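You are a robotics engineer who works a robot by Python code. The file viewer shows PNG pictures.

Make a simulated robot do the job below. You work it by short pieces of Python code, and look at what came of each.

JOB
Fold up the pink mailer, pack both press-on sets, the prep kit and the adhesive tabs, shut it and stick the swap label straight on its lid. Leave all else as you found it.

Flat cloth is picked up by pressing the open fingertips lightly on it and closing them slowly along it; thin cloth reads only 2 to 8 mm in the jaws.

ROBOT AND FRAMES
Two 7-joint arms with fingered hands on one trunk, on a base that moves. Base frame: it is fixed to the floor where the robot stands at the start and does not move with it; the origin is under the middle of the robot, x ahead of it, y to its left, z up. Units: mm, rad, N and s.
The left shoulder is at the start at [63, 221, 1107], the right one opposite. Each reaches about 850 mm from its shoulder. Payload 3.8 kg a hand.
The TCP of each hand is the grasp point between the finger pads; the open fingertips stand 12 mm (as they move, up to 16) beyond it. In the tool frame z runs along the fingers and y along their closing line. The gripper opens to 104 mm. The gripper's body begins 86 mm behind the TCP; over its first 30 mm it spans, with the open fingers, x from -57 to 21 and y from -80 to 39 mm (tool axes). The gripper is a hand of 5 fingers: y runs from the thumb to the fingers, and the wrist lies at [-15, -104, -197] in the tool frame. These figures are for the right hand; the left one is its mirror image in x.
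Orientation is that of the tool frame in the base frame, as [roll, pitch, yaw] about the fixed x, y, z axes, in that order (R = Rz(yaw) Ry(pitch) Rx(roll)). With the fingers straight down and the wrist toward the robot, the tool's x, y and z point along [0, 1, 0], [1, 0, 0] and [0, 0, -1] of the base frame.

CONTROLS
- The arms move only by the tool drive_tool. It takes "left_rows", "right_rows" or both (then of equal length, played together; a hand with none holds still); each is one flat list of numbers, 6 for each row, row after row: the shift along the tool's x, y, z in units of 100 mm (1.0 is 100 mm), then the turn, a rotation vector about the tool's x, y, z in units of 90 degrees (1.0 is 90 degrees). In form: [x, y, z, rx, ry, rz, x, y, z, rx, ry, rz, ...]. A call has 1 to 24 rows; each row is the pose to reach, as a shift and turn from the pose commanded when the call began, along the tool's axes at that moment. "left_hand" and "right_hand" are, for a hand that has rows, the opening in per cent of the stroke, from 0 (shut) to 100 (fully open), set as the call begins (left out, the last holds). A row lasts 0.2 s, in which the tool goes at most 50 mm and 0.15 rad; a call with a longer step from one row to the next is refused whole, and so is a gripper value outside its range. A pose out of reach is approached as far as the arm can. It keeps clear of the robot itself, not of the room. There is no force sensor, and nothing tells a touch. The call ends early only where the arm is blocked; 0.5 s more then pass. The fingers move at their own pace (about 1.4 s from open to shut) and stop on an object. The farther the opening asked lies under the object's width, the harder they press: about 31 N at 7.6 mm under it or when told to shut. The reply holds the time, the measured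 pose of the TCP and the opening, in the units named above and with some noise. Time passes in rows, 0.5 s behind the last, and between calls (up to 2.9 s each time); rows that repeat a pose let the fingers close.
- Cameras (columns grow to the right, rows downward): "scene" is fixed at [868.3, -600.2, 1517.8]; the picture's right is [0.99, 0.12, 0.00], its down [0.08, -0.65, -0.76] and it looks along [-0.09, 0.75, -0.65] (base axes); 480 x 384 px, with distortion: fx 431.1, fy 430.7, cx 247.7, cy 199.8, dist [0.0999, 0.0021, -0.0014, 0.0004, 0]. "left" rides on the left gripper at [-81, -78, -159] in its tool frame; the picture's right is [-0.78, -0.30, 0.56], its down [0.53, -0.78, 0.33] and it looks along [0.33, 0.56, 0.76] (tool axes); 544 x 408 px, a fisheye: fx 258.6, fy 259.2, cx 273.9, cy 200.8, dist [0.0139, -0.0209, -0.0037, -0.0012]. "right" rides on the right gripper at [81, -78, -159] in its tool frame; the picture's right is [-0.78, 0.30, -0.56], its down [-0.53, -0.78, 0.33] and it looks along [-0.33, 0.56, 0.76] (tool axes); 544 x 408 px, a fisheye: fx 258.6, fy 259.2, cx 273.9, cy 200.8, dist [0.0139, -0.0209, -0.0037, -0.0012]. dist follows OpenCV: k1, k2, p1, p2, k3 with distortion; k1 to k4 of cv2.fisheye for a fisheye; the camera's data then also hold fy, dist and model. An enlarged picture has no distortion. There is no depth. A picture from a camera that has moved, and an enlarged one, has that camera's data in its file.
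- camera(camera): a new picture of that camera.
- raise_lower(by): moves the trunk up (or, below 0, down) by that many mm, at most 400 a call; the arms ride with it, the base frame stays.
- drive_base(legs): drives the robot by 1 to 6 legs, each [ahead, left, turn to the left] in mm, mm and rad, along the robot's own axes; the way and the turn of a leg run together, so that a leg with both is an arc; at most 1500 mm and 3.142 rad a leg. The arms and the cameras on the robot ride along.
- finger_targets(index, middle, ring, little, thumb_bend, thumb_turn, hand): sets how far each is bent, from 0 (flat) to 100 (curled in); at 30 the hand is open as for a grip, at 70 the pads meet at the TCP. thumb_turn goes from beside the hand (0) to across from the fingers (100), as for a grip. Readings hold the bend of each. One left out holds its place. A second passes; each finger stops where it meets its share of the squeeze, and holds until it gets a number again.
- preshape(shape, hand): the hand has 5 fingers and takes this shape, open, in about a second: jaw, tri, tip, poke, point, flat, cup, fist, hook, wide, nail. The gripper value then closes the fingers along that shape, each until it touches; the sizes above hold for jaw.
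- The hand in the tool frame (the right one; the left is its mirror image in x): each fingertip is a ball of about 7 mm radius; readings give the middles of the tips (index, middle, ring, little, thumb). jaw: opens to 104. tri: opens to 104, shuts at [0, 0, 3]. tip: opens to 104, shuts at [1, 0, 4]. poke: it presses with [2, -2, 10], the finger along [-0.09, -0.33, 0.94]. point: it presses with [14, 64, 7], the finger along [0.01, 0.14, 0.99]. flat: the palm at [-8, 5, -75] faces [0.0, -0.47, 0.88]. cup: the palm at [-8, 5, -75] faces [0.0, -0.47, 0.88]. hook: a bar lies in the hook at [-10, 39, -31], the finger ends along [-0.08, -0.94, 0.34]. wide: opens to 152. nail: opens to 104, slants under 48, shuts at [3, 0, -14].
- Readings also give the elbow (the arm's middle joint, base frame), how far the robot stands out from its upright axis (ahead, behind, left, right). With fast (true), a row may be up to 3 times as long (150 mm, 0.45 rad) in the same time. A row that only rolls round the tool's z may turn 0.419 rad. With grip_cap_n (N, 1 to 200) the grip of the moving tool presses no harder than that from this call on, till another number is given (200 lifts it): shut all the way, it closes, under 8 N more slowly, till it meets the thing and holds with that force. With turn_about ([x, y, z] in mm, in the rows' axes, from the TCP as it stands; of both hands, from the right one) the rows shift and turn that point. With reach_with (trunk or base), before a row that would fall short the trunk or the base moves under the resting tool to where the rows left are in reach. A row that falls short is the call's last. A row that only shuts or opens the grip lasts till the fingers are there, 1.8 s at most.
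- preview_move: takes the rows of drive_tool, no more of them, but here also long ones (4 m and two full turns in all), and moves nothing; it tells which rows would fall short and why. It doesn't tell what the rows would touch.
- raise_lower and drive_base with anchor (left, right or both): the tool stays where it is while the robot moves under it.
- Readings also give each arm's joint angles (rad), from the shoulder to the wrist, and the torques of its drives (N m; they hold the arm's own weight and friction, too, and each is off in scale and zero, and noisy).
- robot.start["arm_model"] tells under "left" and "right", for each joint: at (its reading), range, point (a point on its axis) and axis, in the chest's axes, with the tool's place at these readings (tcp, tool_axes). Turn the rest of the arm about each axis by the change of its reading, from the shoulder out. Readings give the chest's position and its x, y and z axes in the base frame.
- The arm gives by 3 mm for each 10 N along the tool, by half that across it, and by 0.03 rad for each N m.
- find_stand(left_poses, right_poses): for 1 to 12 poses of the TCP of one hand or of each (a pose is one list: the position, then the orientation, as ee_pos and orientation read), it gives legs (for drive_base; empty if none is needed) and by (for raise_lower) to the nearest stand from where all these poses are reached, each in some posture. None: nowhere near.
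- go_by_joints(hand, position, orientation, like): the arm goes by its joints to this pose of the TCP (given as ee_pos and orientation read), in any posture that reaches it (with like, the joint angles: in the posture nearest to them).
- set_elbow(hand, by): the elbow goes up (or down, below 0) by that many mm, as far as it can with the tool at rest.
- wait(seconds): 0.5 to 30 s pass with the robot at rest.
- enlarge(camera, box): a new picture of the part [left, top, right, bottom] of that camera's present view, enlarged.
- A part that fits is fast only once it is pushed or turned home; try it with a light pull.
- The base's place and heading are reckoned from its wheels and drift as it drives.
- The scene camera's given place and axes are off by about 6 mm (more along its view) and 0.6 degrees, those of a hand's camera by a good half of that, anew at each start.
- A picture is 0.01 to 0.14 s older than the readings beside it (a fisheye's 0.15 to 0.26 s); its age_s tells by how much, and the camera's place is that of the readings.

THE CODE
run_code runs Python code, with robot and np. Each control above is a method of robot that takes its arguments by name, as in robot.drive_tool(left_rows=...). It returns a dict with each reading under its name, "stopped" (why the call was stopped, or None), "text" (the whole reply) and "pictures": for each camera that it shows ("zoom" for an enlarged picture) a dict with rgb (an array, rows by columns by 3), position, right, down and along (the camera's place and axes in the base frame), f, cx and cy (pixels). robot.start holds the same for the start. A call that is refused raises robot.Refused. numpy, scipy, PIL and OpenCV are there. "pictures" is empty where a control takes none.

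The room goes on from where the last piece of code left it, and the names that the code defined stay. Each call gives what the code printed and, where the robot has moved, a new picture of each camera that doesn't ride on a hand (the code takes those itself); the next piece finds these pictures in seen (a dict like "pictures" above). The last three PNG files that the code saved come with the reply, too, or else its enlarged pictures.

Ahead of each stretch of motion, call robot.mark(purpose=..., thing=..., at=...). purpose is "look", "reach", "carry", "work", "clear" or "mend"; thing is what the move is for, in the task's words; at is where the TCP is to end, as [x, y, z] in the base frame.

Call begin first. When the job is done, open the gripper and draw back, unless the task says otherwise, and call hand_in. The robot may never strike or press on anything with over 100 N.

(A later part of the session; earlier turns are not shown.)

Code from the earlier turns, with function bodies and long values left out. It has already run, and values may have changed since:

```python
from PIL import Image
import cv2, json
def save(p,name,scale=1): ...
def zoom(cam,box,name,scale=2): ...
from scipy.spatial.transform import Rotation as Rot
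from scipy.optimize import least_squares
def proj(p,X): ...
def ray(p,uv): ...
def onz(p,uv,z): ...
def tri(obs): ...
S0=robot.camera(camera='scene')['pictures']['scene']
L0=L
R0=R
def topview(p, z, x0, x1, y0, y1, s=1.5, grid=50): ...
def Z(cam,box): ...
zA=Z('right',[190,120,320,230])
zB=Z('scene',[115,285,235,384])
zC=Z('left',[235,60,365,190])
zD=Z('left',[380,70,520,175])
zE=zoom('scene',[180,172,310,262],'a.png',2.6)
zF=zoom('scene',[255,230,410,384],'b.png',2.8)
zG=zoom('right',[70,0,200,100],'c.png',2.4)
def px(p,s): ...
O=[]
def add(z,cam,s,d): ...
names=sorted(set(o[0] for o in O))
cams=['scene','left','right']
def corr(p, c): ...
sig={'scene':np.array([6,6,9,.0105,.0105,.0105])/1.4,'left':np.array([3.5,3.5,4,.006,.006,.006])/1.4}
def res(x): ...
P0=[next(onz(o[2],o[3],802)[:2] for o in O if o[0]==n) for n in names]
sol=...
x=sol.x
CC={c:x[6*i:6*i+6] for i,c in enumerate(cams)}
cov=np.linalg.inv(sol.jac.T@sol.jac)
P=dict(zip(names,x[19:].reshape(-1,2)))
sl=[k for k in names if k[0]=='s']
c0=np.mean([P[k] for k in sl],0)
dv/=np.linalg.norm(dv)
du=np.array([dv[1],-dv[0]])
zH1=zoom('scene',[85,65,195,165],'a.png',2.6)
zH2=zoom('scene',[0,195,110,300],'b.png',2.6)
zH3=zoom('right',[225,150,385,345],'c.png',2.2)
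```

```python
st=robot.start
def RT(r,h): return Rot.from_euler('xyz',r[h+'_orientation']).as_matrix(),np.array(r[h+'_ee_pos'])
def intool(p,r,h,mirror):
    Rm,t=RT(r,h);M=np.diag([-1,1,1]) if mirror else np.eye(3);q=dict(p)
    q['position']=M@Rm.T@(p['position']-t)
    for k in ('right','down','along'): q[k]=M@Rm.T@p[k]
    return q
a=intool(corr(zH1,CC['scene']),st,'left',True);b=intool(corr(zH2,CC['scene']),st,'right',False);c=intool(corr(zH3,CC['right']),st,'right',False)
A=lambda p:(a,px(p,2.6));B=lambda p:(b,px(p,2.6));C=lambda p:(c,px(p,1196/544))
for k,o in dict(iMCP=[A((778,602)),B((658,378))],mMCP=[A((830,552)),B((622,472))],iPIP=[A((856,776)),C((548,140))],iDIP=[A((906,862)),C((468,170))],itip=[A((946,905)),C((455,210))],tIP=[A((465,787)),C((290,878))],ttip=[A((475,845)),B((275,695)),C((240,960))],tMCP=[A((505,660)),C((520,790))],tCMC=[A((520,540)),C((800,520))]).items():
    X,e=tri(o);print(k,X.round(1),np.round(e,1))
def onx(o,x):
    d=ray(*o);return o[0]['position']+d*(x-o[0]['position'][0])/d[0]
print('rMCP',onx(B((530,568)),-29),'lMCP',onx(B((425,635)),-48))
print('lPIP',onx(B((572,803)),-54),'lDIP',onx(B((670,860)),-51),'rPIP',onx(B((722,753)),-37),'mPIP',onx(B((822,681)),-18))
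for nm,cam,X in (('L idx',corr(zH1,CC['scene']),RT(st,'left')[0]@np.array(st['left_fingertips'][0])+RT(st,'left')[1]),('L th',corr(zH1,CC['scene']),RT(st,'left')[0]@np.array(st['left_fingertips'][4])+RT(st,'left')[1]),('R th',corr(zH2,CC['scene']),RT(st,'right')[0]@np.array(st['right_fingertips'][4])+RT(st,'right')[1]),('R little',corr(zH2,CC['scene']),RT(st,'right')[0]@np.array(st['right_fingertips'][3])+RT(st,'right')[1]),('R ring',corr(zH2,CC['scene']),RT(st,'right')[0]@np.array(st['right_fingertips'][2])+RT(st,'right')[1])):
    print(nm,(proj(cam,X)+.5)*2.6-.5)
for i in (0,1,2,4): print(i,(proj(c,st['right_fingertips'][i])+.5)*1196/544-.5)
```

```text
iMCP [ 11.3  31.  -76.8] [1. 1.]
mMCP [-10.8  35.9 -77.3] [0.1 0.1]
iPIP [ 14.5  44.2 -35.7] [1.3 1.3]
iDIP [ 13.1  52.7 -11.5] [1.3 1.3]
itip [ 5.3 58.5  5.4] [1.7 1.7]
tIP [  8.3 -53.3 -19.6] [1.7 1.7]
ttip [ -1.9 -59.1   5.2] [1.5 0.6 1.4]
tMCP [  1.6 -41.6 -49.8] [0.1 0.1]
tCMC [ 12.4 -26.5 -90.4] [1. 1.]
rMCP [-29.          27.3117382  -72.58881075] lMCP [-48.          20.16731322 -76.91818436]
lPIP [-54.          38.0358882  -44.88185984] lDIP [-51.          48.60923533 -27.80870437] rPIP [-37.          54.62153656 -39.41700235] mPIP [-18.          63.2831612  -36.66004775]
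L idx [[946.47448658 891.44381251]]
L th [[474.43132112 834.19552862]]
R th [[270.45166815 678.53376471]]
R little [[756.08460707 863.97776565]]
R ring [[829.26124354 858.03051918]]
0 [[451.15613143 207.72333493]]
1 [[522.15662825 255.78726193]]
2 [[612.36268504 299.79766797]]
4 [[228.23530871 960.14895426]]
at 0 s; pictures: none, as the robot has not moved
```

```python
class Fr:
    def __init__(s,c,a,z): s.set(c,a,z)
    def set(s,c,a,z): s.o=np.array([c[0],c[1],z]);s.a=a;s.R=Rot.from_euler('z',a).as_matrix()
    def w(s,p): return np.array(p,float)@s.R.T+s.o
    def l(s,p): return (np.array(p,float)-s.o)@s.R
T0=Fr(c0,np.arctan2(du[1],du[0]),800.8)
def inframe(p,F):
    q=dict(p);q['position']=F.l(p['position'])
    for k in ('right','down','along'): q[k]=F.R.T@p[k]
    return q
Image.fromarray(topview(inframe(corr(S0,CC['scene']),T0),0,-700,500,-400,1000,0.9,100)).save('a.png')
Image.fromarray(topview(inframe(corr(R0,CC['right']),T0),-800,-900,600,-900,800,0.7,100)).save('b.png')
Image.fromarray(topview(inframe(corr(L0,CC['left']),T0),-800,-900,600,-700,1000,0.7,100)).save('c.png')
AM=st['arm_model']
def fk(h,q):
    m=AM[h];Rm=np.eye(3);t=np.zeros(3);pts=[];axs=[]
    for i in range(7):
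        p=Rm@np.array(m['point'][i])+t;a=Rm@np.array(m['axis'][i]);a/=np.linalg.norm(a);pts.append(p);axs.append(a)
        Ri=Rot.from_rotvec(a*(q[i]-m['at'][i])).as_matrix();Rm=Ri@Rm;t=Ri@(t-p)+p
    return Rm@np.array(m['tcp'])+t,Rm@np.array(m['tool_axes']).T,np.array(pts),np.array(axs)
p_,R_,_,_=fk('left',st['left_joint angles']);Cx=np.array(st['chest axes']).T
print(Cx@p_+st['chest position'],(Cx@R_).round(2))
print(T0.l([0,0,0]))
print(robot.find_stand(left_poses=[[1150,150,815,3.14,0,1.33]]))
```

```text
[526.10946333 214.17678864 922.14689387] [[-0.  1. -0.]
 [ 1.  0.  0.]
 [ 0. -0. -1.]]
[-716.01833546 -165.70491939 -800.8       ]
{'stopped': None, 'text': 'legs: [[450.0, 75.0, 0.0], [0.0, 0.0, -0.262]]\nby: 0.0', 'legs': [[450.0, 75.0, 0.0], [0.0, 0.0, -0.262]], 'by': 0.0, 'pictures': {}}
at 0 s; pictures: scene, a.png, b.png, c.png
```

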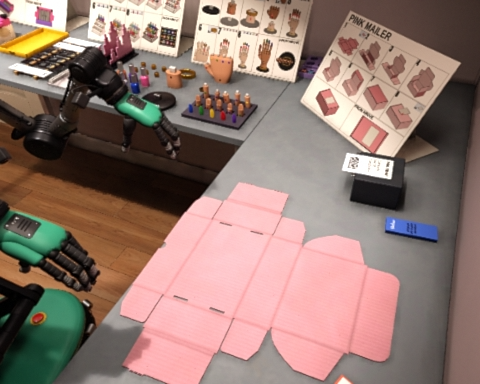

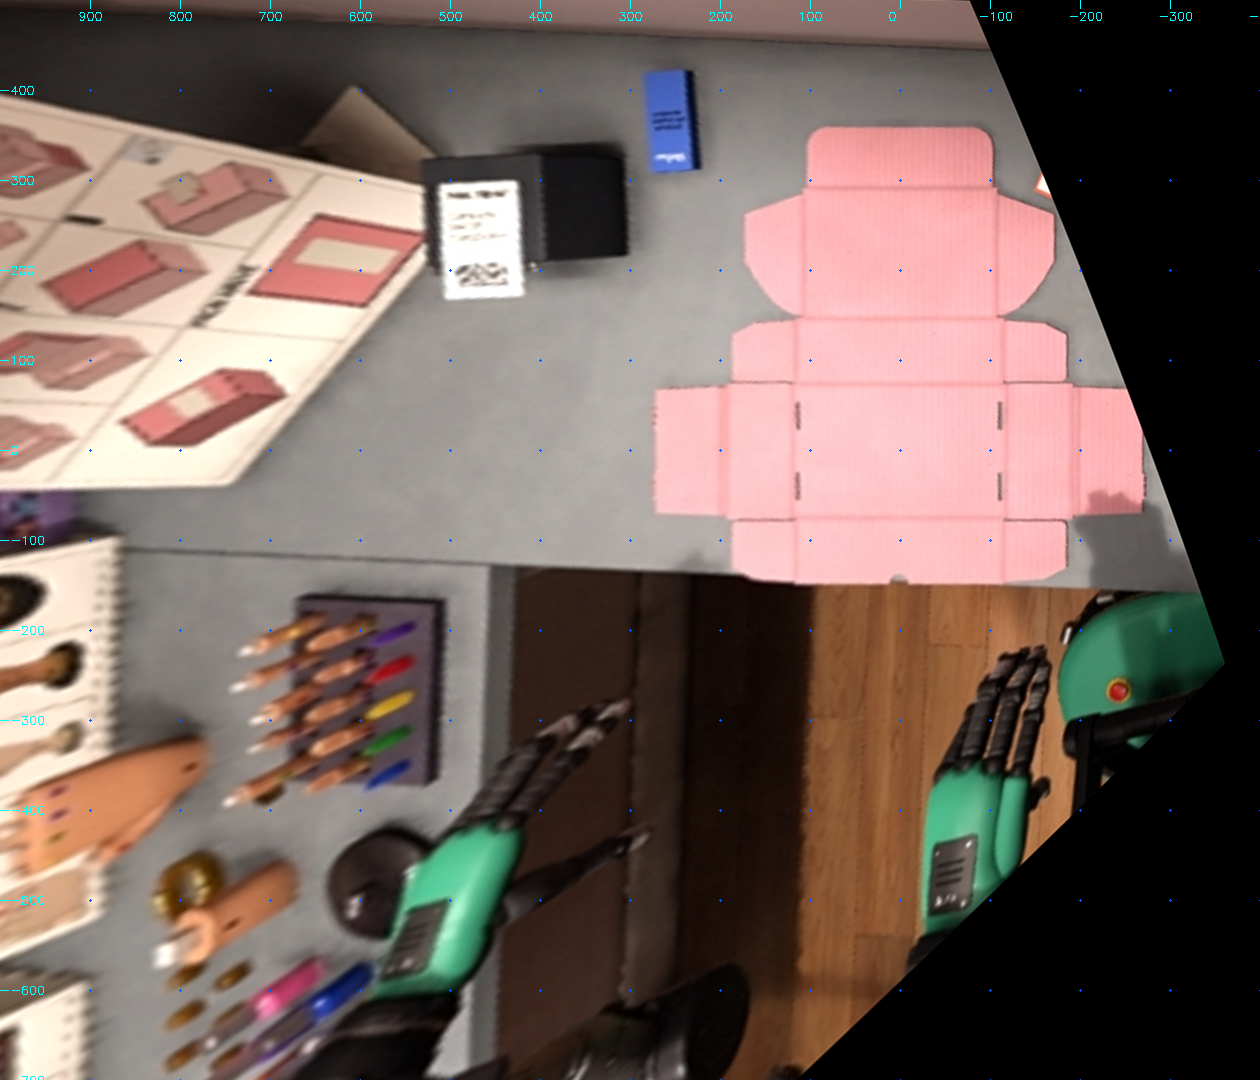

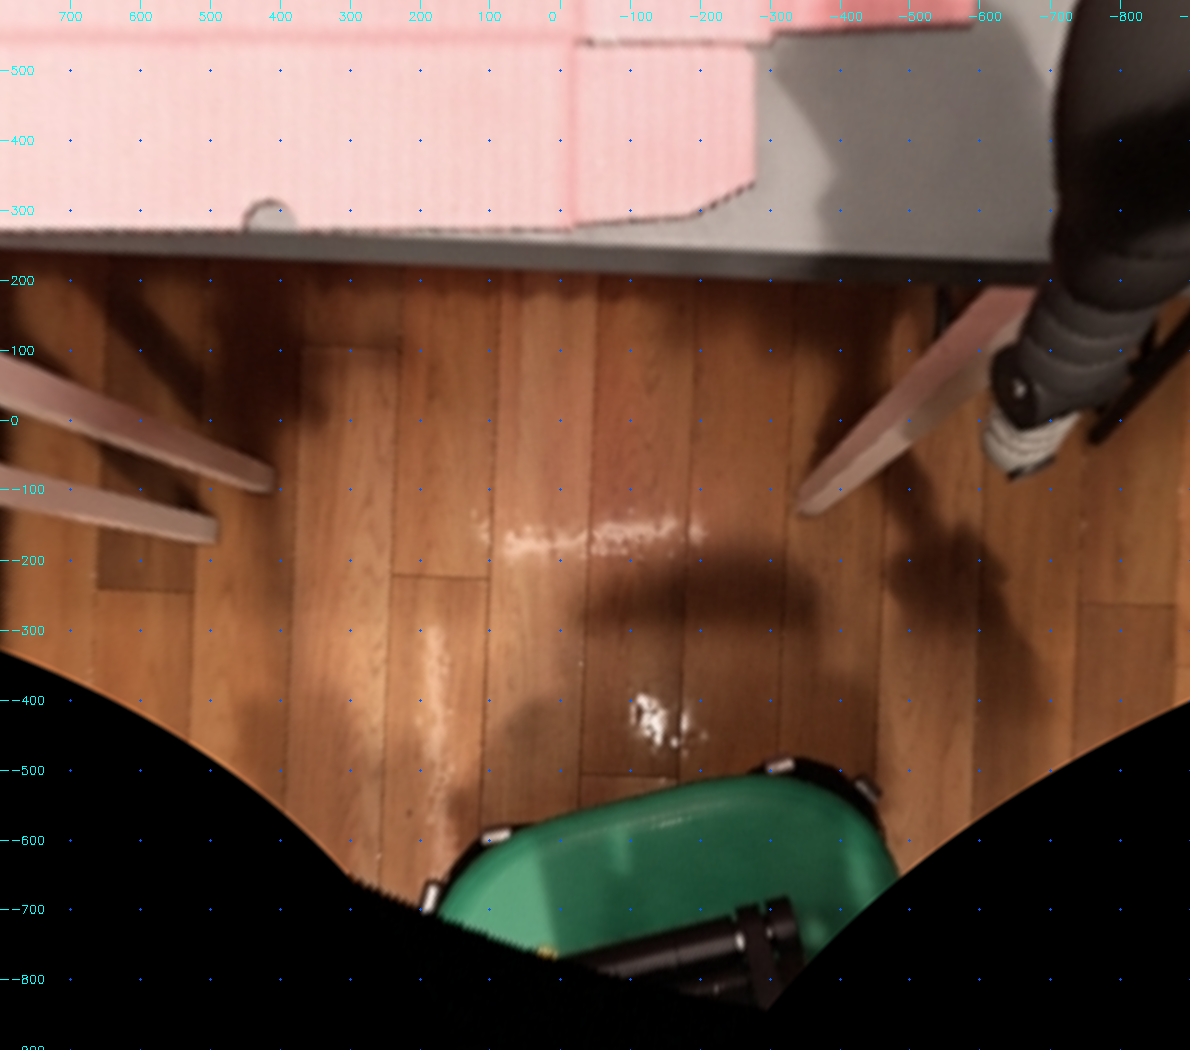

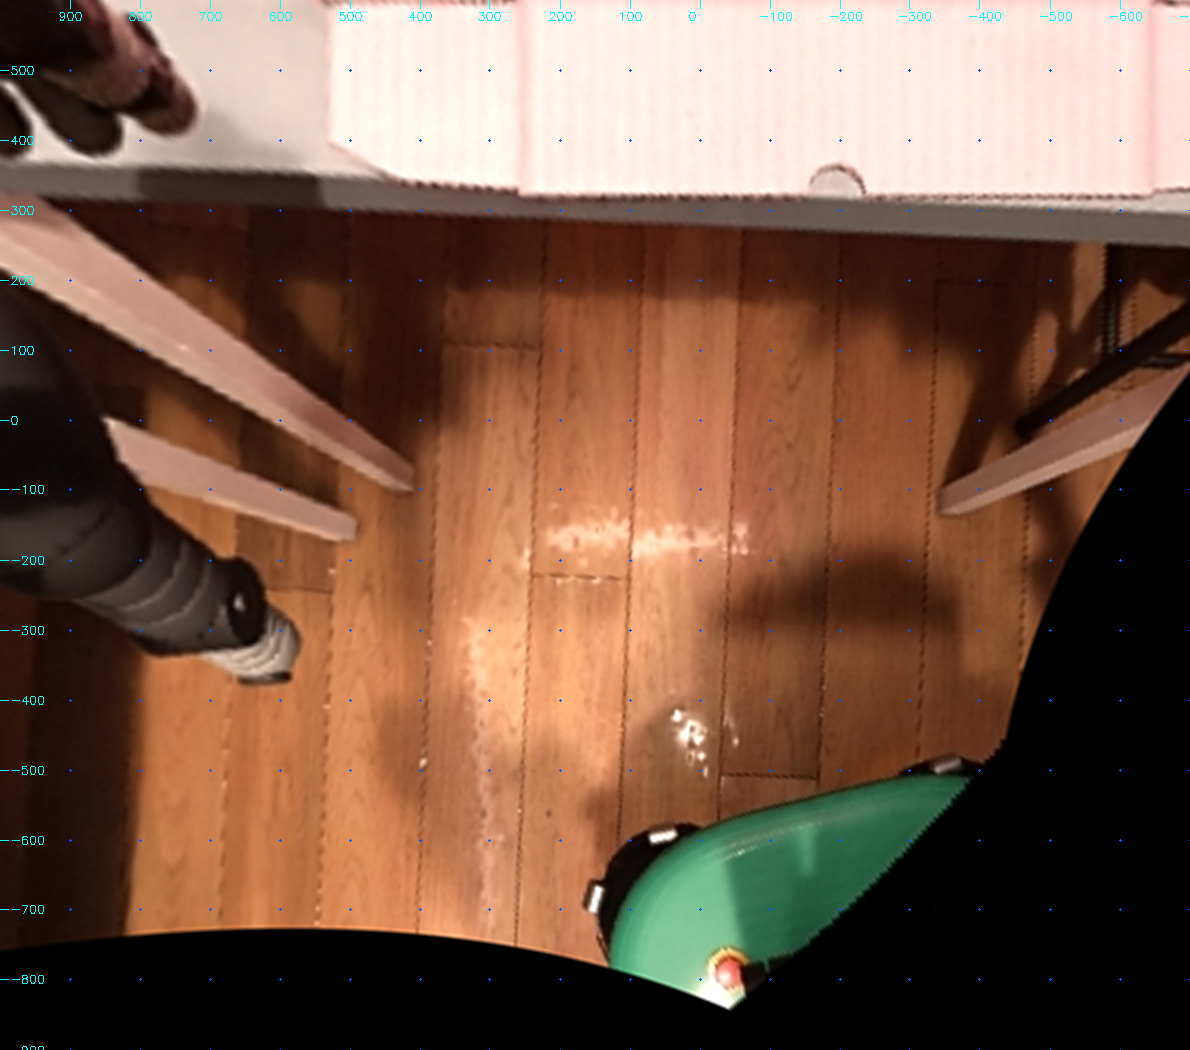

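```python
def show(r,keys=('clock','stopped','left_ee_pos','left_orientation','right_ee_pos','right_orientation','robot x, y, heading','chest position','chest axes','left_elbow','right_elbow','left_joint angles','right_joint angles','stands out')):
    for k in keys: print(k,r.get(k))
def leg_to(r,xy,hd):
    x0,y0,h0=r['robot x, y, heading'];d=Rot.from_euler('z',-h0).as_matrix()[:2,:2]@(np.array(xy)-[x0,y0]);th=hd-h0
    if abs(th)>1e-4: d=np.linalg.solve(np.array([[np.sin(th),-(1-np.cos(th))],[1-np.cos(th),np.sin(th)]])/th,d)
    return [float(d[0]),float(d[1]),float(th)]
robot.mark(purpose='reach',thing='pink mailer',at=T0.w([-54,-168,230]).tolist())
r=robot.raise_lower(by=100);show(r)
lg=leg_to(r,T0.w([-540,0,0])[:2],T0.a);print(lg,T0.w([-540,0,0]))
r=robot.drive_base(legs=[lg]);show(r)
L1=robot.camera(camera='left')['pictures']['left']; save(L1,'l.png',2)
R1=robot.camera(camera='right')['pictures']['right']; save(R1,'r.png',2)
```

```text
clock 1.8
stopped None
left_ee_pos [526.1, 215.5, 1018.9]
left_orientation [-3.137, -0.001, 1.572]
right_ee_pos [489.1, -163.7, 1031.1]
right_orientation [-3.139, 0.0, 1.571]
robot x, y, heading [0.4, 4.3, -0.003]
chest position [-6.3, -0.5, 1215.3]
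chest axes [[0.997, 0.0, -0.0777], [0.0, 1.0, 0.0], [0.0777, 0.0, 0.997]]
left_elbow [200.2, 308.3, 988.6]
right_elbow [194.1, -274.4, 975.4]
left_joint angles [0.616, 0.321, -0.159, 1.983, 0.307, -1.81, 0.276]
right_joint angles [0.581, 0.208, -0.23, 2.128, 0.18, -1.937, 0.325]
stands out [603.0, 316.0, 374.0, 334.0]
[194.7115988065211, 140.0370795725271, -0.2338948780231255] [209.99090649 119.76808391 800.8       ]
clock 4.4
stopped None
left_ee_pos [770.0, 208.7, 1020.8]
left_orientation [-3.14, 0.002, 1.346]
right_ee_pos [648.2, -151.4, 1032.2]
right_orientation [-3.139, 0.001, 1.346]
robot x, y, heading [203.5, 116.4, -0.225]
chest position [201.7, 117.9, 1215.6]
chest axes [[0.9721, -0.2212, -0.0779], [0.2218, 0.9751, -0.0005], [0.0761, -0.0168, 0.997]]
left_elbow [474.8, 372.8, 989.6]
right_elbow [340.5, -197.0, 977.2]
left_joint angles [0.618, 0.321, -0.159, 1.983, 0.307, -1.812, 0.276]
right_joint angles [0.583, 0.208, -0.23, 2.128, 0.18, -1.939, 0.325]
stands out [603.0, 345.0, 374.0, 362.0]
at 4 s; pictures: scene, l.png, r.png
```

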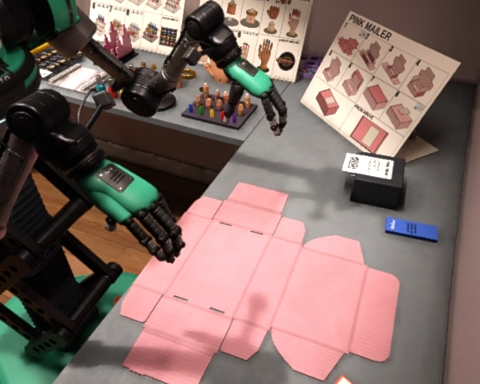

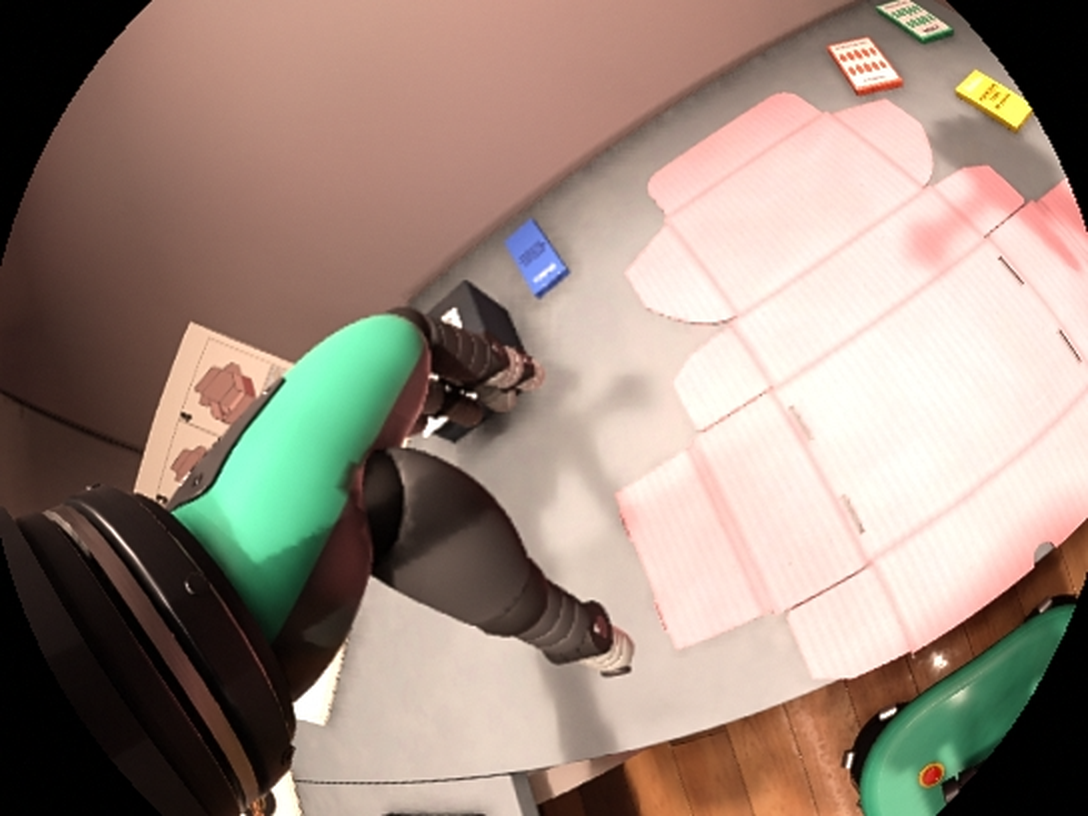

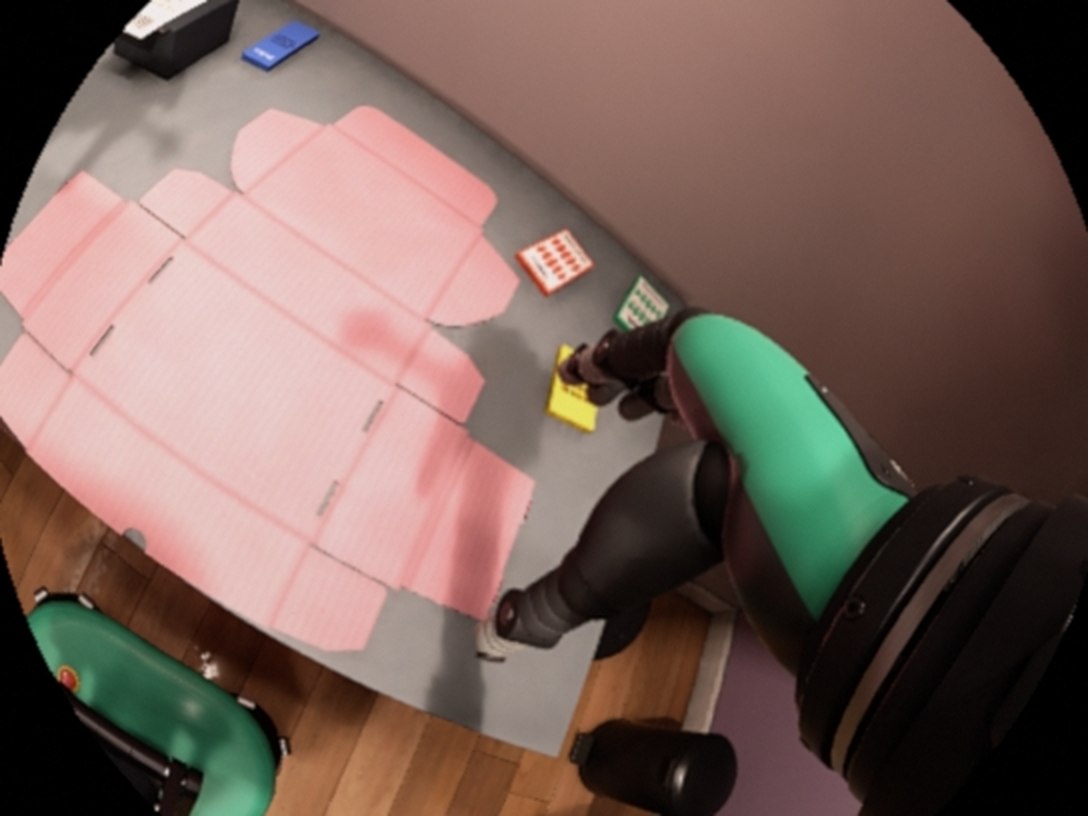

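```python
PAN={}
def pan(n,par,p0,ax,poly): PAN[n]=dict(par=par,p0=np.array([*p0,0.]),ax=np.array([*ax,0.]),poly=np.array([[*p,0.] for p in poly]))
pan('base',None,(0,0),(1,0),[(-74.5,-118.5),(74.5,-118.5),(74.5,118.5),(-74.5,118.5)])
pan('F','base',(-74.5,0),(0,1),[(-74.5,-115.7),(-74.5,115.7),(-147.5,115.7),(-147.5,-115.7)])
pan('B','base',(74.5,0),(0,-1),[(74.5,-115.5),(148.3,-115.5),(148.3,115.5),(74.5,115.5)])
pan('lid','B',(148.3,0),(0,-1),[(148.3,-108),(292.3,-108),(292.3,108),(148.3,108)])
pan('T','lid',(292.3,0),(0,-1),[(292.3,-102.7),(340,-102.7),(349,-100),(356,-93),(358.6,-84),(358.6,84),(356,93),(349,100),(340,102.7),(292.3,102.7)])
for s,n in ((1,'L'),(-1,'R')):
    m=lambda L:[(a,s*b) for a,b in L]
    pan('eF'+n,'F',(0,s*115.7),(s,0),m([(-76.5,115.7),(-77,180.5),(-81.6,185.5),(-129.2,185.5),(-142.3,160.1),(-145,115.7)]))
    pan('eB'+n,'B',(0,s*115.5),(s,0),m([(76.5,115.5),(77,180.5),(81.8,185.4),(129.2,185.4),(142.2,160.2),(145,115.5)]))
    pan('o'+n,'base',(0,s*118.5),(s,0),m([(-75.5,118.5),(75.5,118.5),(75.5,192.4),(-75.5,192.4)]))
    pan('s'+n,'o'+n,(0,s*192.4),(s,0),m([(-68.4,192.4),(68.4,192.4),(68.4,199),(-68.4,199)]))
    pan('i'+n,'s'+n,(0,s*199),(s,0),m([(-68.4,199),(68.4,199),(68.4,270),(54,270),(52,274),(27,274),(25,270),(-25,270),(-27,274),(-52,274),(-54,270),(-68.4,270)]))
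    pan('d'+n,'lid',(0,s*108),(s,0),m([(150.5,108),(151.5,117),(156.2,128.2),(176.5,150),(211.1,171.4),(262.9,171.1),(285.1,108)]))
def xf(n,ang):
    p=PAN[n]
    if p['par'] is None: return np.eye(3),np.zeros(3)
    Rp,tp=xf(p['par'],ang);Ri=Rot.from_rotvec(p['ax']*np.radians(ang.get(n,0))).as_matrix()
    return Rp@Ri,Rp@(p['p0']-Ri@p['p0'])+tp
def bp(n,uv,ang):
    Rm,t=xf(n,ang);uv=np.array(uv,float)
    if uv.shape[-1]==2: uv=np.concatenate([uv,np.zeros(uv.shape[:-1]+(1,))],-1)
    return uv@Rm.T+t
SLOTS=[np.array([(a*23.8,b*110,0),(a*54.6,b*110,0),(a*54.6,b*114.5,0),(a*23.8,b*114.5,0)]) for a in (1,-1) for b in (1,-1)]
def dense(poly,step=6):
    out=[]
    for a,b in zip(poly,np.roll(poly,-1,0)):
        n=max(1,int(np.linalg.norm(b-a)/step));out+=[a+(b-a)*i/n for i in range(n)]
    return np.array(out)
def overlay(p,F,ang,name=None,s=2,extra=(),panels=None,col=(0,255,255)):
    im=np.ascontiguousarray(cv2.resize(p['rgb'],None,fx=s,fy=s,interpolation=cv2.INTER_CUBIC))
    def dr(X,c,closed=True):
        if ((X-p['position'])@p['along']).min()<5 and p.get('model')!='fisheye': return
        q=((proj(p,X)+.5)*s-.5);cv2.polylines(im,[np.round(q*16).clip(-1e6,1e6).astype(np.int32)],closed,c,1,cv2.LINE_AA,4)
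    for n in (panels if panels is not None else PAN): dr(F.w(bp(n,dense(PAN[n]['poly']),ang)),col)
    if panels is None or 'base' in panels:
        for sl_ in SLOTS: dr(F.w(sl_),(255,255,0))
    for X in extra: dr(np.array(X),(0,255,0),False)
    if name: Image.fromarray(im).save(name)
    return im
Rz=lambda a:Rot.from_euler('z',a).as_matrix()
def pinkness(rgb):
    f=rgb.astype(np.float32);return cv2.GaussianBlur((f[...,0]-0.5*(f[...,1]+f[...,2]))/(f.sum(2)/3+20),(0,0),0.7)
overlay(corr(L1,CC['left']),T0,{},'l.png');overlay(corr(R1,CC['right']),T0,{},'r.png');overlay(corr(S0,CC['scene']),T0,{},'s.png',2.5)
```

```text
at 4 s; pictures: l.png, r.png, s.png
```

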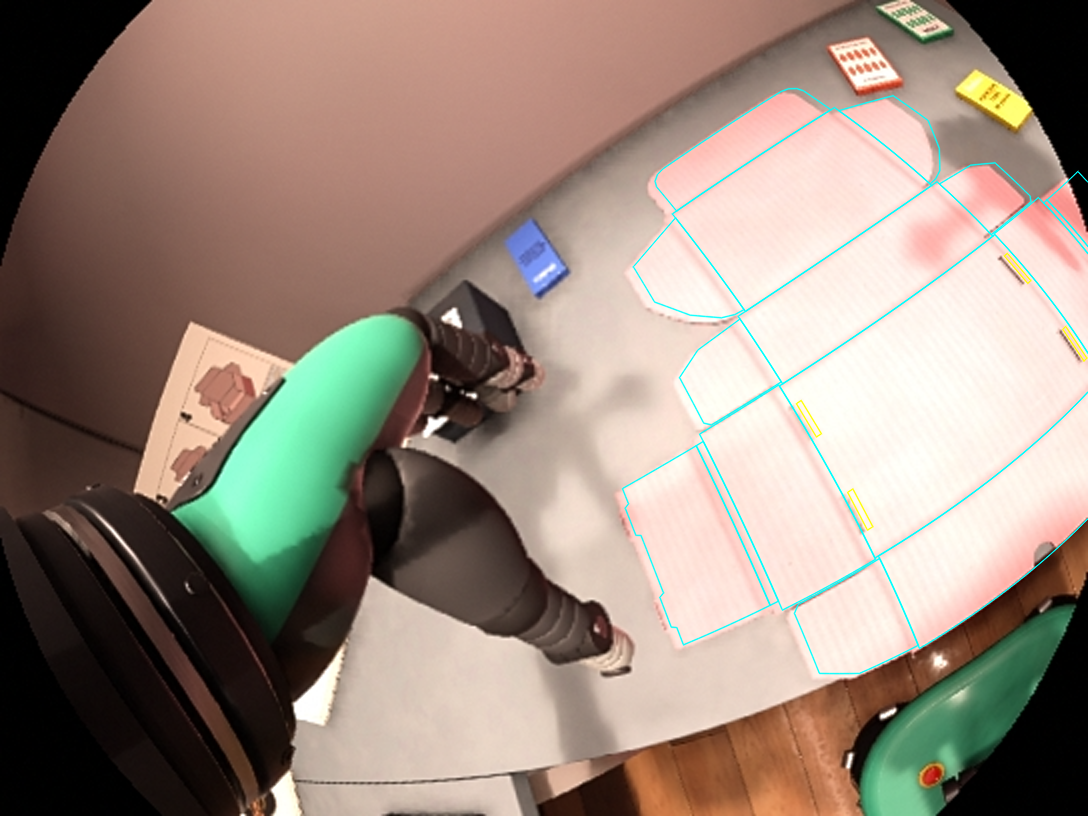

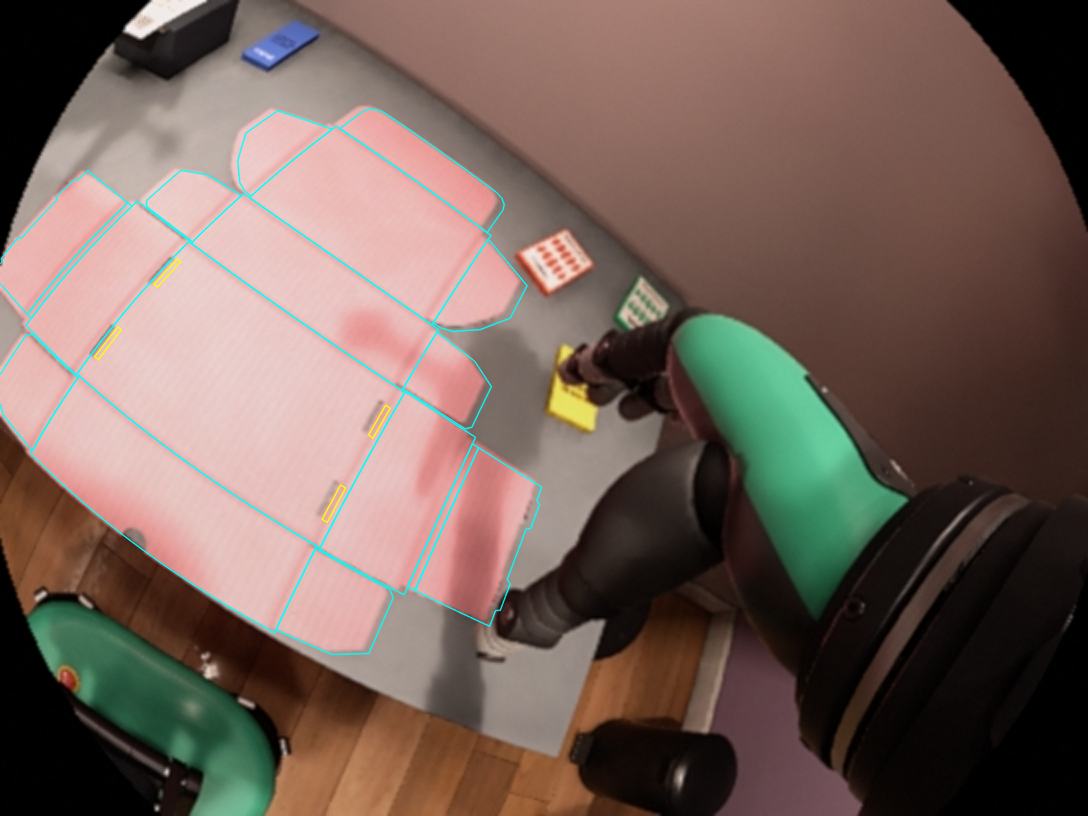

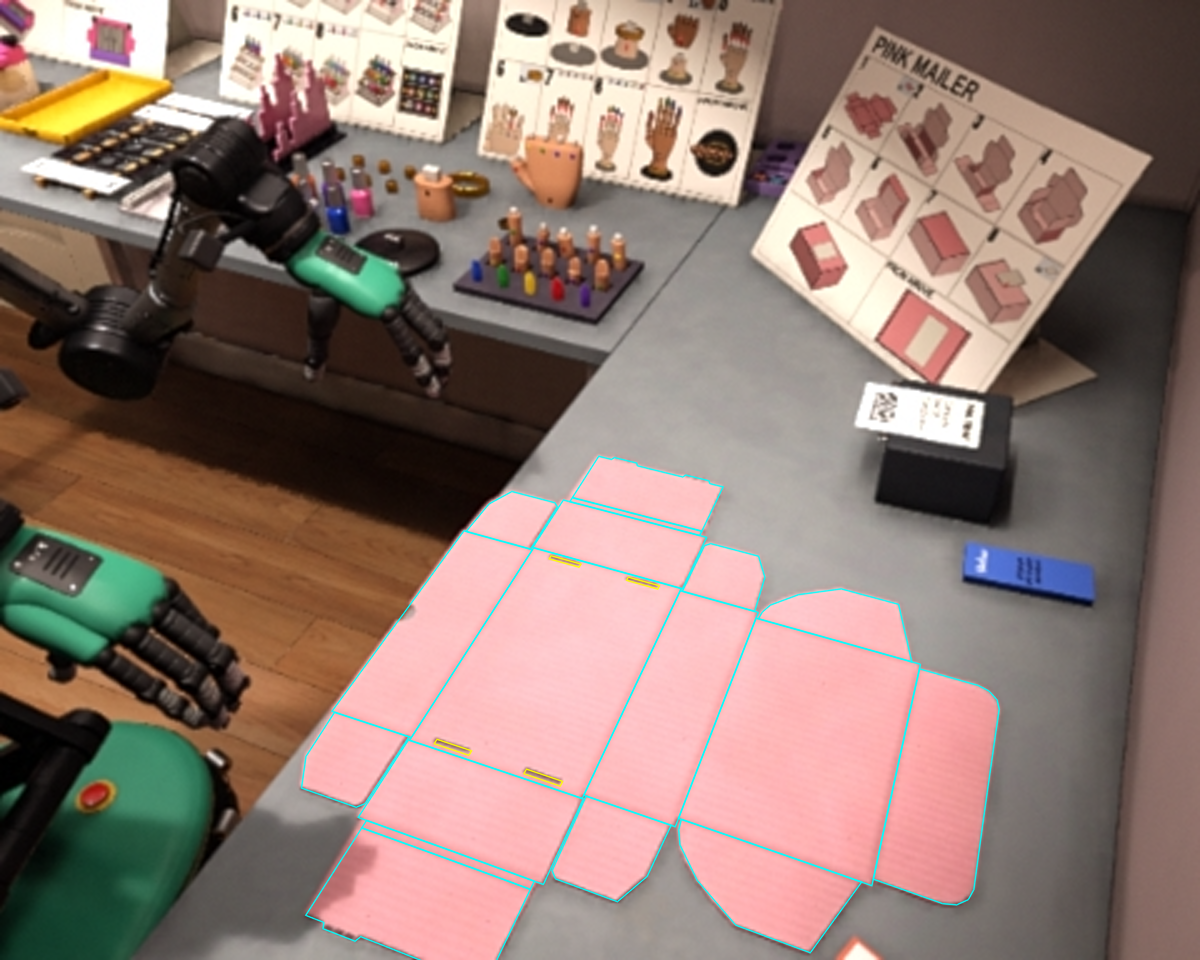

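```python
from scipy.ndimage import map_coordinates
def outline_samples(ang,step=8):
    # outer silhouette samples of the flat blank: (panel, flat point, flat outward normal)
    from matplotlib.path import Path
    return None
def inpoly(pt,poly): return cv2.pointPolygonTest(poly[:,:2].astype(np.float32),(float(pt[0]),float(pt[1])),False)>=0
EDG=[]
for n,p in PAN.items():
    poly=p['poly']
    for a_,b_ in zip(poly,np.roll(poly,-1,0)):
        Ln=np.linalg.norm(b_-a_)
        if Ln<12: continue
        t_=(b_-a_)/Ln;nn=np.array([t_[1],-t_[0],0]);mid=(a_+b_)/2
        if inpoly(mid+nn*1,poly): nn=-nn
        for s_ in np.arange(5,Ln-4,7):
            q=a_+t_*s_
            free=not any(inpoly(q+nn*d,PAN[k]['poly']) for k in PAN for d in (4,9))
            EDG.append((n,q,t_,nn,free))
OUT=[e for e in EDG if e[4]];print(len(EDG),len(OUT))
def find_edges(p,F,ang,samples,rng=6,thr=0.02):
    G=pinkness(p['rgb']);res_=[];H,W=G.shape;br=p['rgb'].sum(2)
    for n,q,t_,nn,_ in samples:
        X=F.w(bp(n,np.array([q,q+t_,q+nn]),ang));uv=proj(p,X);tt=uv[1]-uv[0];tt/=np.linalg.norm(tt);nr=np.array([tt[1],-tt[0]])
        if nr@(uv[2]-uv[0])<0: nr=-nr
        if not(10<uv[0,0]<W-10 and 10<uv[0,1]<H-10): continue
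        ss=np.arange(-rng,rng+.01,.25);pp=uv[0]+ss[:,None]*nr
        if map_coordinates(br,[pp[:,1],pp[:,0]],order=1).min()<60: continue
        R_=p['rgb'].astype(np.float32);v=map_coordinates(R_[...,0]-R_[...,1]*0.5,[pp[:,1],pp[:,0]],order=3 if 0 else 1)
        g=-(v[4:]-v[:-4]);i=np.argmax(g)
        if g[i]<8 or i<2 or i>len(g)-3: continue
        w=np.clip(g[max(0,i-3):i+4]-g[i]*.5,0,None);s0=(ss[2:-2][max(0,i-3):i+4]*w).sum()/w.sum()
        res_.append((n,q,uv[0]+s0*nr,nr))
    return res_
T1=Fr(T0.w([0,6,0])[:2],T0.a,800.8)
CC2={k:v.copy() for k,v in CC.items()}
xs=np.r_[CC['scene'],CC['left'],CC['right'],800.8,T0.o[:2],T0.a,T1.o[:2],T1.a,1.0]
views=[(S0,'scene',0),(L0,'left',0),(R0,'right',0),(L1,'left',1),(R1,'right',1),(zB,'scene',0),(zE,'scene',0),(zF,'scene',0),(zA,'right',0),(zC,'left',0)]
def unpack(x): return {c:x[6*i:6*i+6] for i,c in enumerate(cams)},[Fr(x[19:21],x[21],x[18]),Fr(x[22:24],x[24],x[18])],x[25]
for it,rng in enumerate((5,3,2)):
    C_,Fs,sc=unpack(xs);E=[find_edges(corr(p,C_[c]),Fs[k],{},OUT,rng*(1 if 'model' in p else 2)) for p,c,k in views]
    def rf(x):
        C_,Fs,sc=unpack(x);r=[]
        for (p,c,k),e in zip(views,E):
            Q=np.array([a[1] for a in e])*sc;uv=proj(corr(p,C_[c]),Fs[k].w(Q));r.append(((uv-np.array([a[2] for a in e]))*np.array([a[3] for a in e])).sum(1)/(1.0 if 'model' in p else 3.0))
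        return np.concatenate(r+[C_[c]/sig[c] for c in cams])
    so=least_squares(rf,xs,loss='soft_l1',f_scale=1.0,x_scale=np.r_[np.tile([1,1,1,.002,.002,.002],3),1,1,1,.002,1,1,.002,.002]);xs=so.x
    print([len(e) for e in E],np.median(abs(so.fun)))
C_,Fs,sc=unpack(xs)
print({c:np.round(np.r_[v[:3],np.degrees(v[3:])],2) for c,v in C_.items()},xs[18:],np.degrees(xs[[21,24]]))
print(np.sqrt(np.diag(np.linalg.inv(so.jac.T@so.jac)))[18:])
```

```text
956 250
[217, 109, 197, 149, 214, 36, 56, 101, 35, 55] 0.25163209257702157
[218, 108, 197, 148, 218, 32, 55, 100, 30, 54] 0.24090383260267767
[207, 109, 192, 139, 199, 29, 50, 101, 33, 53] 0.2270218315555533
{'scene': array([-0.58,  1.9 ,  1.81, -0.61, -0.21, -0.53]), 'left': array([-1.29, -0.83,  2.4 , -0.05,  0.11, -0.12]), 'right': array([ 0.55,  1.63, -2.04, -0.1 , -0.49,  0.22])} [ 8.01480715e+02  7.33746254e+02 -6.27765786e+00 -2.34399041e-01
  7.35286133e+02 -9.94230283e-03 -2.25421407e-01  9.99225487e-01] [-13.43007577 -12.91569524]
[2.78996724 2.36541158 2.14521408 0.00330886 2.18477505 2.0410463
 0.00334427 0.00395022]
at 4 s; pictures: none, as the robot has not moved
```

```python
from scipy.spatial.transform import Slerp
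CC=C_; Ftrue,W=Fs   # W: work frame = blank's first place, in the present odometry frame
def fixcam(p,cam):
    q=corr(p,CC[cam])
    return inframe(q,Ftrue if cam=='scene' else W)
def pic(cam): return fixcam(robot.camera(camera=cam)['pictures'][cam],cam)
def zm(cam,box): return fixcam(robot.enlarge(camera=cam,box=[int(b) for b in box])['pictures']['zoom'],cam)
I0=Fr((0,0),0,0)
last=r
def meas(h,r=None):
    r=r or last;Rm,t=RT(r,h);return W.l(t),W.R.T@Rm
cmd={h:meas(h) for h in ('left','right')}
def sync(h): cmd[h]=meas(h)
def rot(ax,deg): return Rot.from_euler(ax,deg,degrees=True).as_matrix()
RD=np.array([[0,1,0],[1,0,0],[0,0,-1.]])
def ori(yaw=0,pitch=0,roll=0):
    # default pose, pitched forward (fingers swing ahead), rolled about the heading, then yawed
    return rot('z',yaw)@rot('x',roll)@rot('y',-pitch)@RD
def ang(Ra,Rb): return np.linalg.norm(Rot.from_matrix(Ra.T@Rb).as_rotvec())
def resample(start,wps,v=40,w=0.13,n=None,ease=True,smooth=0):
    ps=[start]+list(wps);d=[max(np.linalg.norm(b[0]-a[0])/v,ang(a[1],b[1])/w,1e-6) for a,b in zip(ps,ps[1:])]
    s=np.r_[0,np.cumsum(d)];N=max(1,int(np.ceil(s[-1]*(1.12 if ease else 1)))) if n is None else n
    t=np.arange(1,N+1)/N
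    if ease and N>=5:
        wts=np.ones(N);wts[0]=wts[-1]=0.55;t=np.cumsum(wts)/wts.sum()
    t=np.minimum(t*s[-1],s[-1]);sl=Slerp(s,Rot.from_matrix([p[1] for p in ps]));Pp=np.array([p[0] for p in ps])
    out=[(np.array([np.interp(a,s,Pp[:,i]) for i in range(3)]),sl(a).as_matrix()) for a in t]
    for _ in range(smooth):
        o=[start]+out
        out=[((o[i-1][0]+2*o[i][0]+o[i+1][0])/4,o[i][1]) for i in range(1,len(o)-1)]+[out[-1]]
    return out
def rows(start,path):
    p0,R0_=start;o=[]
    for p,Rm in path: o+=list(R0_.T@(p-p0)/100)+list(Rot.from_matrix(R0_.T@Rm).as_rotvec()/(np.pi/2))
    return [float(a) for a in o]
def status(r=None):
    r=r or last
    for h in ('left','right'):
        p,Rm=meas(h,r);print(h,'pos',p.round(1),'err',(p-cmd[h][0]).round(1),'roterr',np.degrees(Rot.from_matrix(Rm@cmd[h][1].T).as_rotvec()).round(1),'open',r[h+'_opening'],'q',np.round(r[h+'_joint angles'],2))
    print('t',r['clock'],'stopped',r['stopped'])
def play(left=None,right=None,**kw):
    global last
    N=max(len(left or []),len(right or []));paths={h:p+[p[-1]]*(N-len(p)) for h,p in (('left',left),('right',right)) if p}
    k=int(np.ceil(N/24));m=int(np.ceil(N/k))
    for i in range(0,N,m):
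        a={h+'_rows':rows(cmd[h],p[i:i+m]) for h,p in paths.items()}
        last=robot.drive_tool(**a,**(kw if i==0 else {k_:v_ for k_,v_ in kw.items() if not k_.endswith('_hand')}))
        for h,p in paths.items(): cmd[h]=p[i:i+m][-1]
        if last['stopped'] or 'short' in last['text']:
            print('!!',last['stopped'],[l for l in last['text'].split('\n') if ':' not in l[:32] or 'short' in l]);return False
    return True
def preview(left=None,right=None):
    a={}
    for h,p in (('left',left),('right',right)):
        if p:
            idx=np.unique(np.linspace(0,len(p)-1,min(24,len(p))).round().astype(int));a[h+'_rows']=rows(cmd[h],[p[i] for i in idx])
    print(robot.preview_move(**a)['text'])
def mark(purpose,thing,p): robot.mark(purpose=purpose,thing=thing,at=[float(a) for a in W.w(p)])
def fingers(h,**k):
    global last
    last=robot.finger_targets(hand=h,**k);print(last[h+'_bend'],last[h+'_fingertips'],last['stopped'])
def shape(h,s):
    global last
    last=robot.preshape(hand=h,shape=s);print(last[h+'_bend'],last[h+'_fingertips'],last['stopped'])
def tips(h,r=None):
    r=r or last;p,Rm=meas(h,r);return np.array(r[h+'_fingertips'])@Rm.T+p
# table edge in W
for p in (fixcam(S0,'scene'),): print([onz(p,px(q,2.6),-1.8).round(1) for p,q in ((fixcam(zE,'scene'),(438,2)),(fixcam(zE,'scene'),(190,318)),(fixcam(zB,'scene'),(2,216)),(fixcam(zB,'scene'),(185,2)))])
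status();print(W.l(last['chest position']))
Rh=ori(0);pa=resample(cmd['right'],[(np.array([-24,-15,60.]),Rh),(np.array([-24,-15,22.]),Rh)],smooth=2)
preview(right=pa);print(len(pa))
```

```text
[array([-130.4,  325.5,   -1.8]), array([-136.2,  175.1,   -1.8]), array([-150.8, -173.7,   -1.8]), array([-145.9, -117.5,   -1.8])]
left pos [-12.8 211.2 219.3] err [0. 0. 0.] roterr [0. 0. 0.] open 103.7 q [ 0.62  0.32 -0.16  1.98  0.31 -1.81  0.28]
right pos [ -51.  -167.   230.7] err [0. 0. 0.] roterr [0. 0. 0.] open 103.5 q [ 0.58  0.21 -0.23  2.13  0.18 -1.94  0.32]
t 4.4 stopped None
[-546.44129638   -4.33881874  414.11928482]
every row is in reach
right fingertips at the last pose, as now bent (base frame): [[766.0, -16.0, 820.0], [763.0, -33.0, 819.0], [759.0, -49.0, 823.0], [754.0, -64.0, 842.0], [650.0, 4.0, 821.0]]
8
at 4 s; pictures: scene
```

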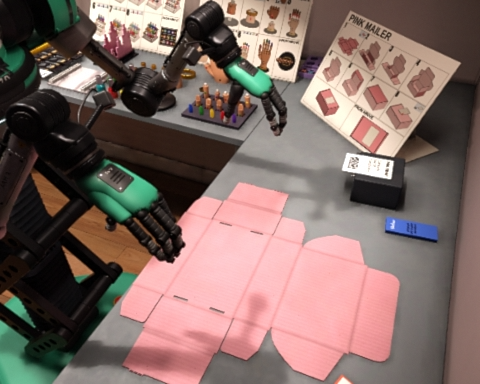

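```python
RPU=np.array([[-1,0,0],[0,0,-1],[0,-1,0.]])   # columns x=-u, y=-w, z=-v
def shovel(a=0,rho=0,yaw=0): return rot('z',yaw)@rot('y',-rho)@rot('x',a)@RPU
print(shovel(20)[:,2])
def attip(p,Rm,t): return (np.array(p,float)-Rm@np.array(t,float),Rm)
ringL=np.array([28,54,2.])
pre=attip((24,215,45),shovel(0,0),ringL)
pl=resample(cmd['left'],[pre],n=19);preview(left=pl)
```

```text
[ 0.         -0.93969262 -0.34202014]
every row is in reach
left fingertips at the last pose, as now bent (base frame): [[839.0, 196.0, 844.0], [822.0, 198.0, 843.0], [807.0, 206.0, 842.0], [796.0, 228.0, 845.0], [833.0, 198.0, 961.0]]
at 4 s; pictures: scene
```

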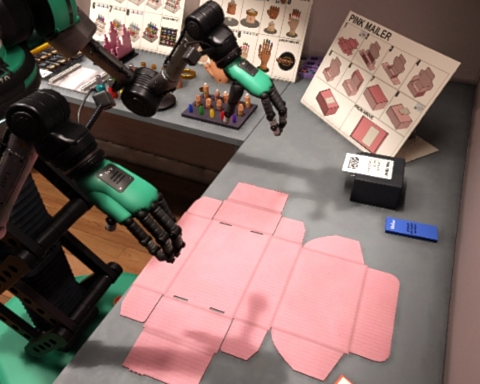

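```python
def chest(r=None):
    r=r or last;Cx=np.array(r['chest axes']).T;U,_,Vt=np.linalg.svd(Cx);return W.l(r['chest position']),W.R.T@(U@Vt)
def ik(h,pose,q0,ch=None,iters=40):
    cp,cR=ch or chest();pt=cR.T@(pose[0]-cp);Rt=cR.T@pose[1];q=np.array(q0,float);rg=np.array(AM[h]['range']);mid=rg.mean(1);half=(rg[:,1]-rg[:,0])/2
    for it in range(iters):
        p,Rm,pts,axs=fk(h,q);e=np.r_[(pt-p)/300,Rot.from_matrix(Rt@Rm.T).as_rotvec()]
        J=np.vstack([np.cross(axs,p-pts).T/300,axs.T]);Ji=J.T@np.linalg.inv(J@J.T+1e-4*np.eye(6))
        x=(q-mid)/half;g=-(x**7)*0.15*(it<iters-8)
        dq=Ji@e+(np.eye(7)-Ji@J)@g;dq*=min(1,0.3/(abs(dq).max()+1e-9));q=np.clip(q+dq,rg[:,0],rg[:,1])
    p,Rm,pts,axs=fk(h,q)
    return q,np.linalg.norm(pt-p),np.degrees(ang(Rm,Rt)),pts@cR.T+cp
def ikpath(h,path,q0=None,every=3,ch=None,quiet=False):
    q=np.array(last[h+'_joint angles']) if q0 is None else q0;worst=0
    for i,ps in enumerate(path):
        q,e,ea,pts=ik(h,ps,q,ch,iters=20);worst=max(worst,e,ea*3)
        if not quiet and (i%every==0 or i==len(path)-1): print(i,q.round(2),'err %.1f %.1f'%(e,ea),'elbow',pts[3].round(0),'wrist',pts[5].round(0))
    return q,worst
q,_=ikpath('left',pl)
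B=Fr((-112.5,0),np.radians(-2.3),0)
arc=[]
for th,a,rho in ((0,0,0),(20,-10,15),(40,-18,33),(60,-22,48),(80,-22,60),(100,-22,68),(115,-22,72)):
    t=np.radians(th);p=np.array([74.5+58*np.cos(t)+9*np.sin(t),118,max(10,58*np.sin(t)-9*np.cos(t))]);arc.append(attip(B.w(p),B.R@shovel(a,rho),ringL))
ikpath('left',arc,q,1)
```

```text
0 [ 0.65  0.4  -0.2   1.94  0.4  -1.8   0.38] err 0.0 0.0 elbow [-336.  324.  198.] wrist [-108.  230.  416.]
3 [ 0.81  0.62 -0.41  1.74  0.78 -1.72  0.78] err 0.0 0.0 elbow [-324.  378.  247.] wrist [-62. 257. 406.]
6 [ 0.97  0.74 -0.64  1.51  1.11 -1.6   1.01] err 0.0 0.0 elbow [-316.  401.  286.] wrist [-22. 290. 383.]
9 [ 1.06  0.76 -0.8   1.28  1.38 -1.52  1.14] err 0.0 0.0 elbow [-307.  402.  303.] wrist [ 10. 327. 349.]
12 [ 1.1   0.72 -0.88  1.04  1.61 -1.5   1.21] err 0.0 0.0 elbow [-297.  391.  304.] wrist [ 31. 363. 303.]
15 [ 1.1   0.63 -0.88  0.77  1.79 -1.51  1.27] err 0.0 0.0 elbow [-286.  372.  297.] wrist [ 40. 394. 251.]
18 [ 1.09  0.53 -0.82  0.51  1.87 -1.55  1.32] err 0.0 0.0 elbow [-274.  346.  289.] wrist [ 37. 414. 203.]
0 [ 1.03  0.39 -0.84  0.58  1.83 -1.41  1.39] err 0.0 0.0 elbow [-269.  307.  265.] wrist [ 46. 311. 168.]
1 [ 0.87  0.44 -0.67  0.69  1.93 -1.35  1.09] err 0.0 0.0 elbow [-298.  325.  236.] wrist [ 14. 337. 132.]
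2 [ 0.73  0.46 -0.5   0.79  2.   -1.37  0.77] err 0.0 0.0 elbow [-324.  333.  214.] wrist [-11. 353. 112.]
3 [ 0.62  0.46 -0.38  0.9   2.02 -1.4   0.53] err 0.0 0.0 elbow [-347.  337.  197.] wrist [-32. 359. 104.]
4 [ 0.47  0.48 -0.27  1.09  2.01 -1.37  0.38] err 0.0 0.0 elbow [-381.  344.  179.] wrist [-61. 360. 103.]
5 [ 0.35  0.47 -0.19  1.21  2.   -1.37  0.26] err 0.0 0.0 elbow [-409.  345.  166.] wrist [-87. 361.  98.]
6 [ 0.28  0.46 -0.13  1.27  1.99 -1.37  0.19] err 0.0 0.0 elbow [-426.  342.  158.] wrist [-105.  362.   91.]
at 4 s; pictures: none, as the robot has not moved
```

```python
pre=attip((20,205,45),shovel(0,0),ringL)
pl=resample(cmd['left'],[pre],n=19)
Rh=ori(0)
pa=resample(cmd['right'],[(np.array([-24,-12,60.]),Rh),(np.array([-24,-12,24.]),Rh)],smooth=2)+[(np.array([-24,-12,z]),Rh) for z in (17.,12.)]
mark('reach','pink mailer',pa[-1][0])
play(left=pl[:len(pa)],right=pa,right_hand=60);status()
print(last['right_fingertips'],last['right_bend']);print(tips('right').round(1));print(last['text'])
```

```text
left pos [ 18.3 209.1 155.9] err [-0.9  0.1  0.1] roterr [0.1 0.2 0.1] open 103.7 q [ 0.82  0.24  0.03  1.3   0.58 -1.94  0.87]
right pos [-24.1 -11.5  12.8] err [-0.1  0.5  0.8] roterr [ 0. -0.  0.] open 62.5 q [ 0.57  0.21 -0.84  1.62  0.02 -1.36  0.86]
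t 6.7 stopped None
[[6.3, 37.7, 4.1], [-10.5, 38.9, 4.4], [-26.7, 39.2, -0.9], [-42.0, 41.0, -12.8], [-0.5, -39.4, 3.6]] [46.0, 46.0, 46.0, 46.0, 46.0, 100.0]
[[ 13.6  -5.2   8.7]
 [ 14.8 -21.9   8.4]
 [ 15.1 -38.1  13.7]
 [ 16.9 -53.4  25.6]
 [-63.5 -12.    9.2]]
clock: 6.7
left_ee_pos: [799.9, 199.7, 957.4]
left_orientation: [-2.303, 0.335, 2.184]
left_opening: 103.7
left_shape: jaw
left_bend: [30.0, 30.0, 30.0, 30.0, 30.0, 97.0]
left_fingertips: [[-6.1, 58.2, 2.8], [11.0, 58.4, 4.3], [28.4, 59.5, 0.1], [43.1, 57.2, -19.4], [0.1, -59.3, 1.6]]
left_joint angles: [0.822, 0.236, 0.026, 1.297, 0.579, -1.944, 0.873]
left_joint torques: [12.83, 2.48, 1.66, 6.36, 0.11, 0.41, -0.18]
left_elbow: [515.1, 343.6, 1024.9]
right_ee_pos: [709.2, -5.8, 814.3]
right_orientation: [3.141, 0.0, 1.346]
right_opening: 62.5
right_shape: jaw
right_bend: [46.0, 46.0, 46.0, 46.0, 46.0, 100.0]
right_fingertips: [[6.3, 37.7, 4.1], [-10.5, 38.9, 4.4], [-26.7, 39.2, -0.9], [-42.0, 41.0, -12.8], [-0.5, -39.4, 3.6]]
right_joint angles: [0.569, 0.213, -0.845, 1.62, 0.023, -1.36, 0.859]
right_joint torques: [9.65, -3.4, 3.1, 3.71, -0.56, 0.41, 0.02]
right_elbow: [333.9, -181.2, 966.4]
left joints allow a turn about the tool's z of: [1.745, -1.047]
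right joints allow a turn about the tool's z of: [1.222, -2.269]
trunk travel left (down, up): [-287.0, 169.0]
robot x, y, heading: [203.3, 116.3, -0.225]
stands out: [626.0, 346.0, 374.0, 362.0]
chest position: [201.4, 118.6, 1215.9]
chest axes: [[0.9722, -0.2211, -0.077], [0.2218, 0.9751, -0.0002], [0.0751, -0.0169, 0.997]]
at 7 s; pictures: scene
```

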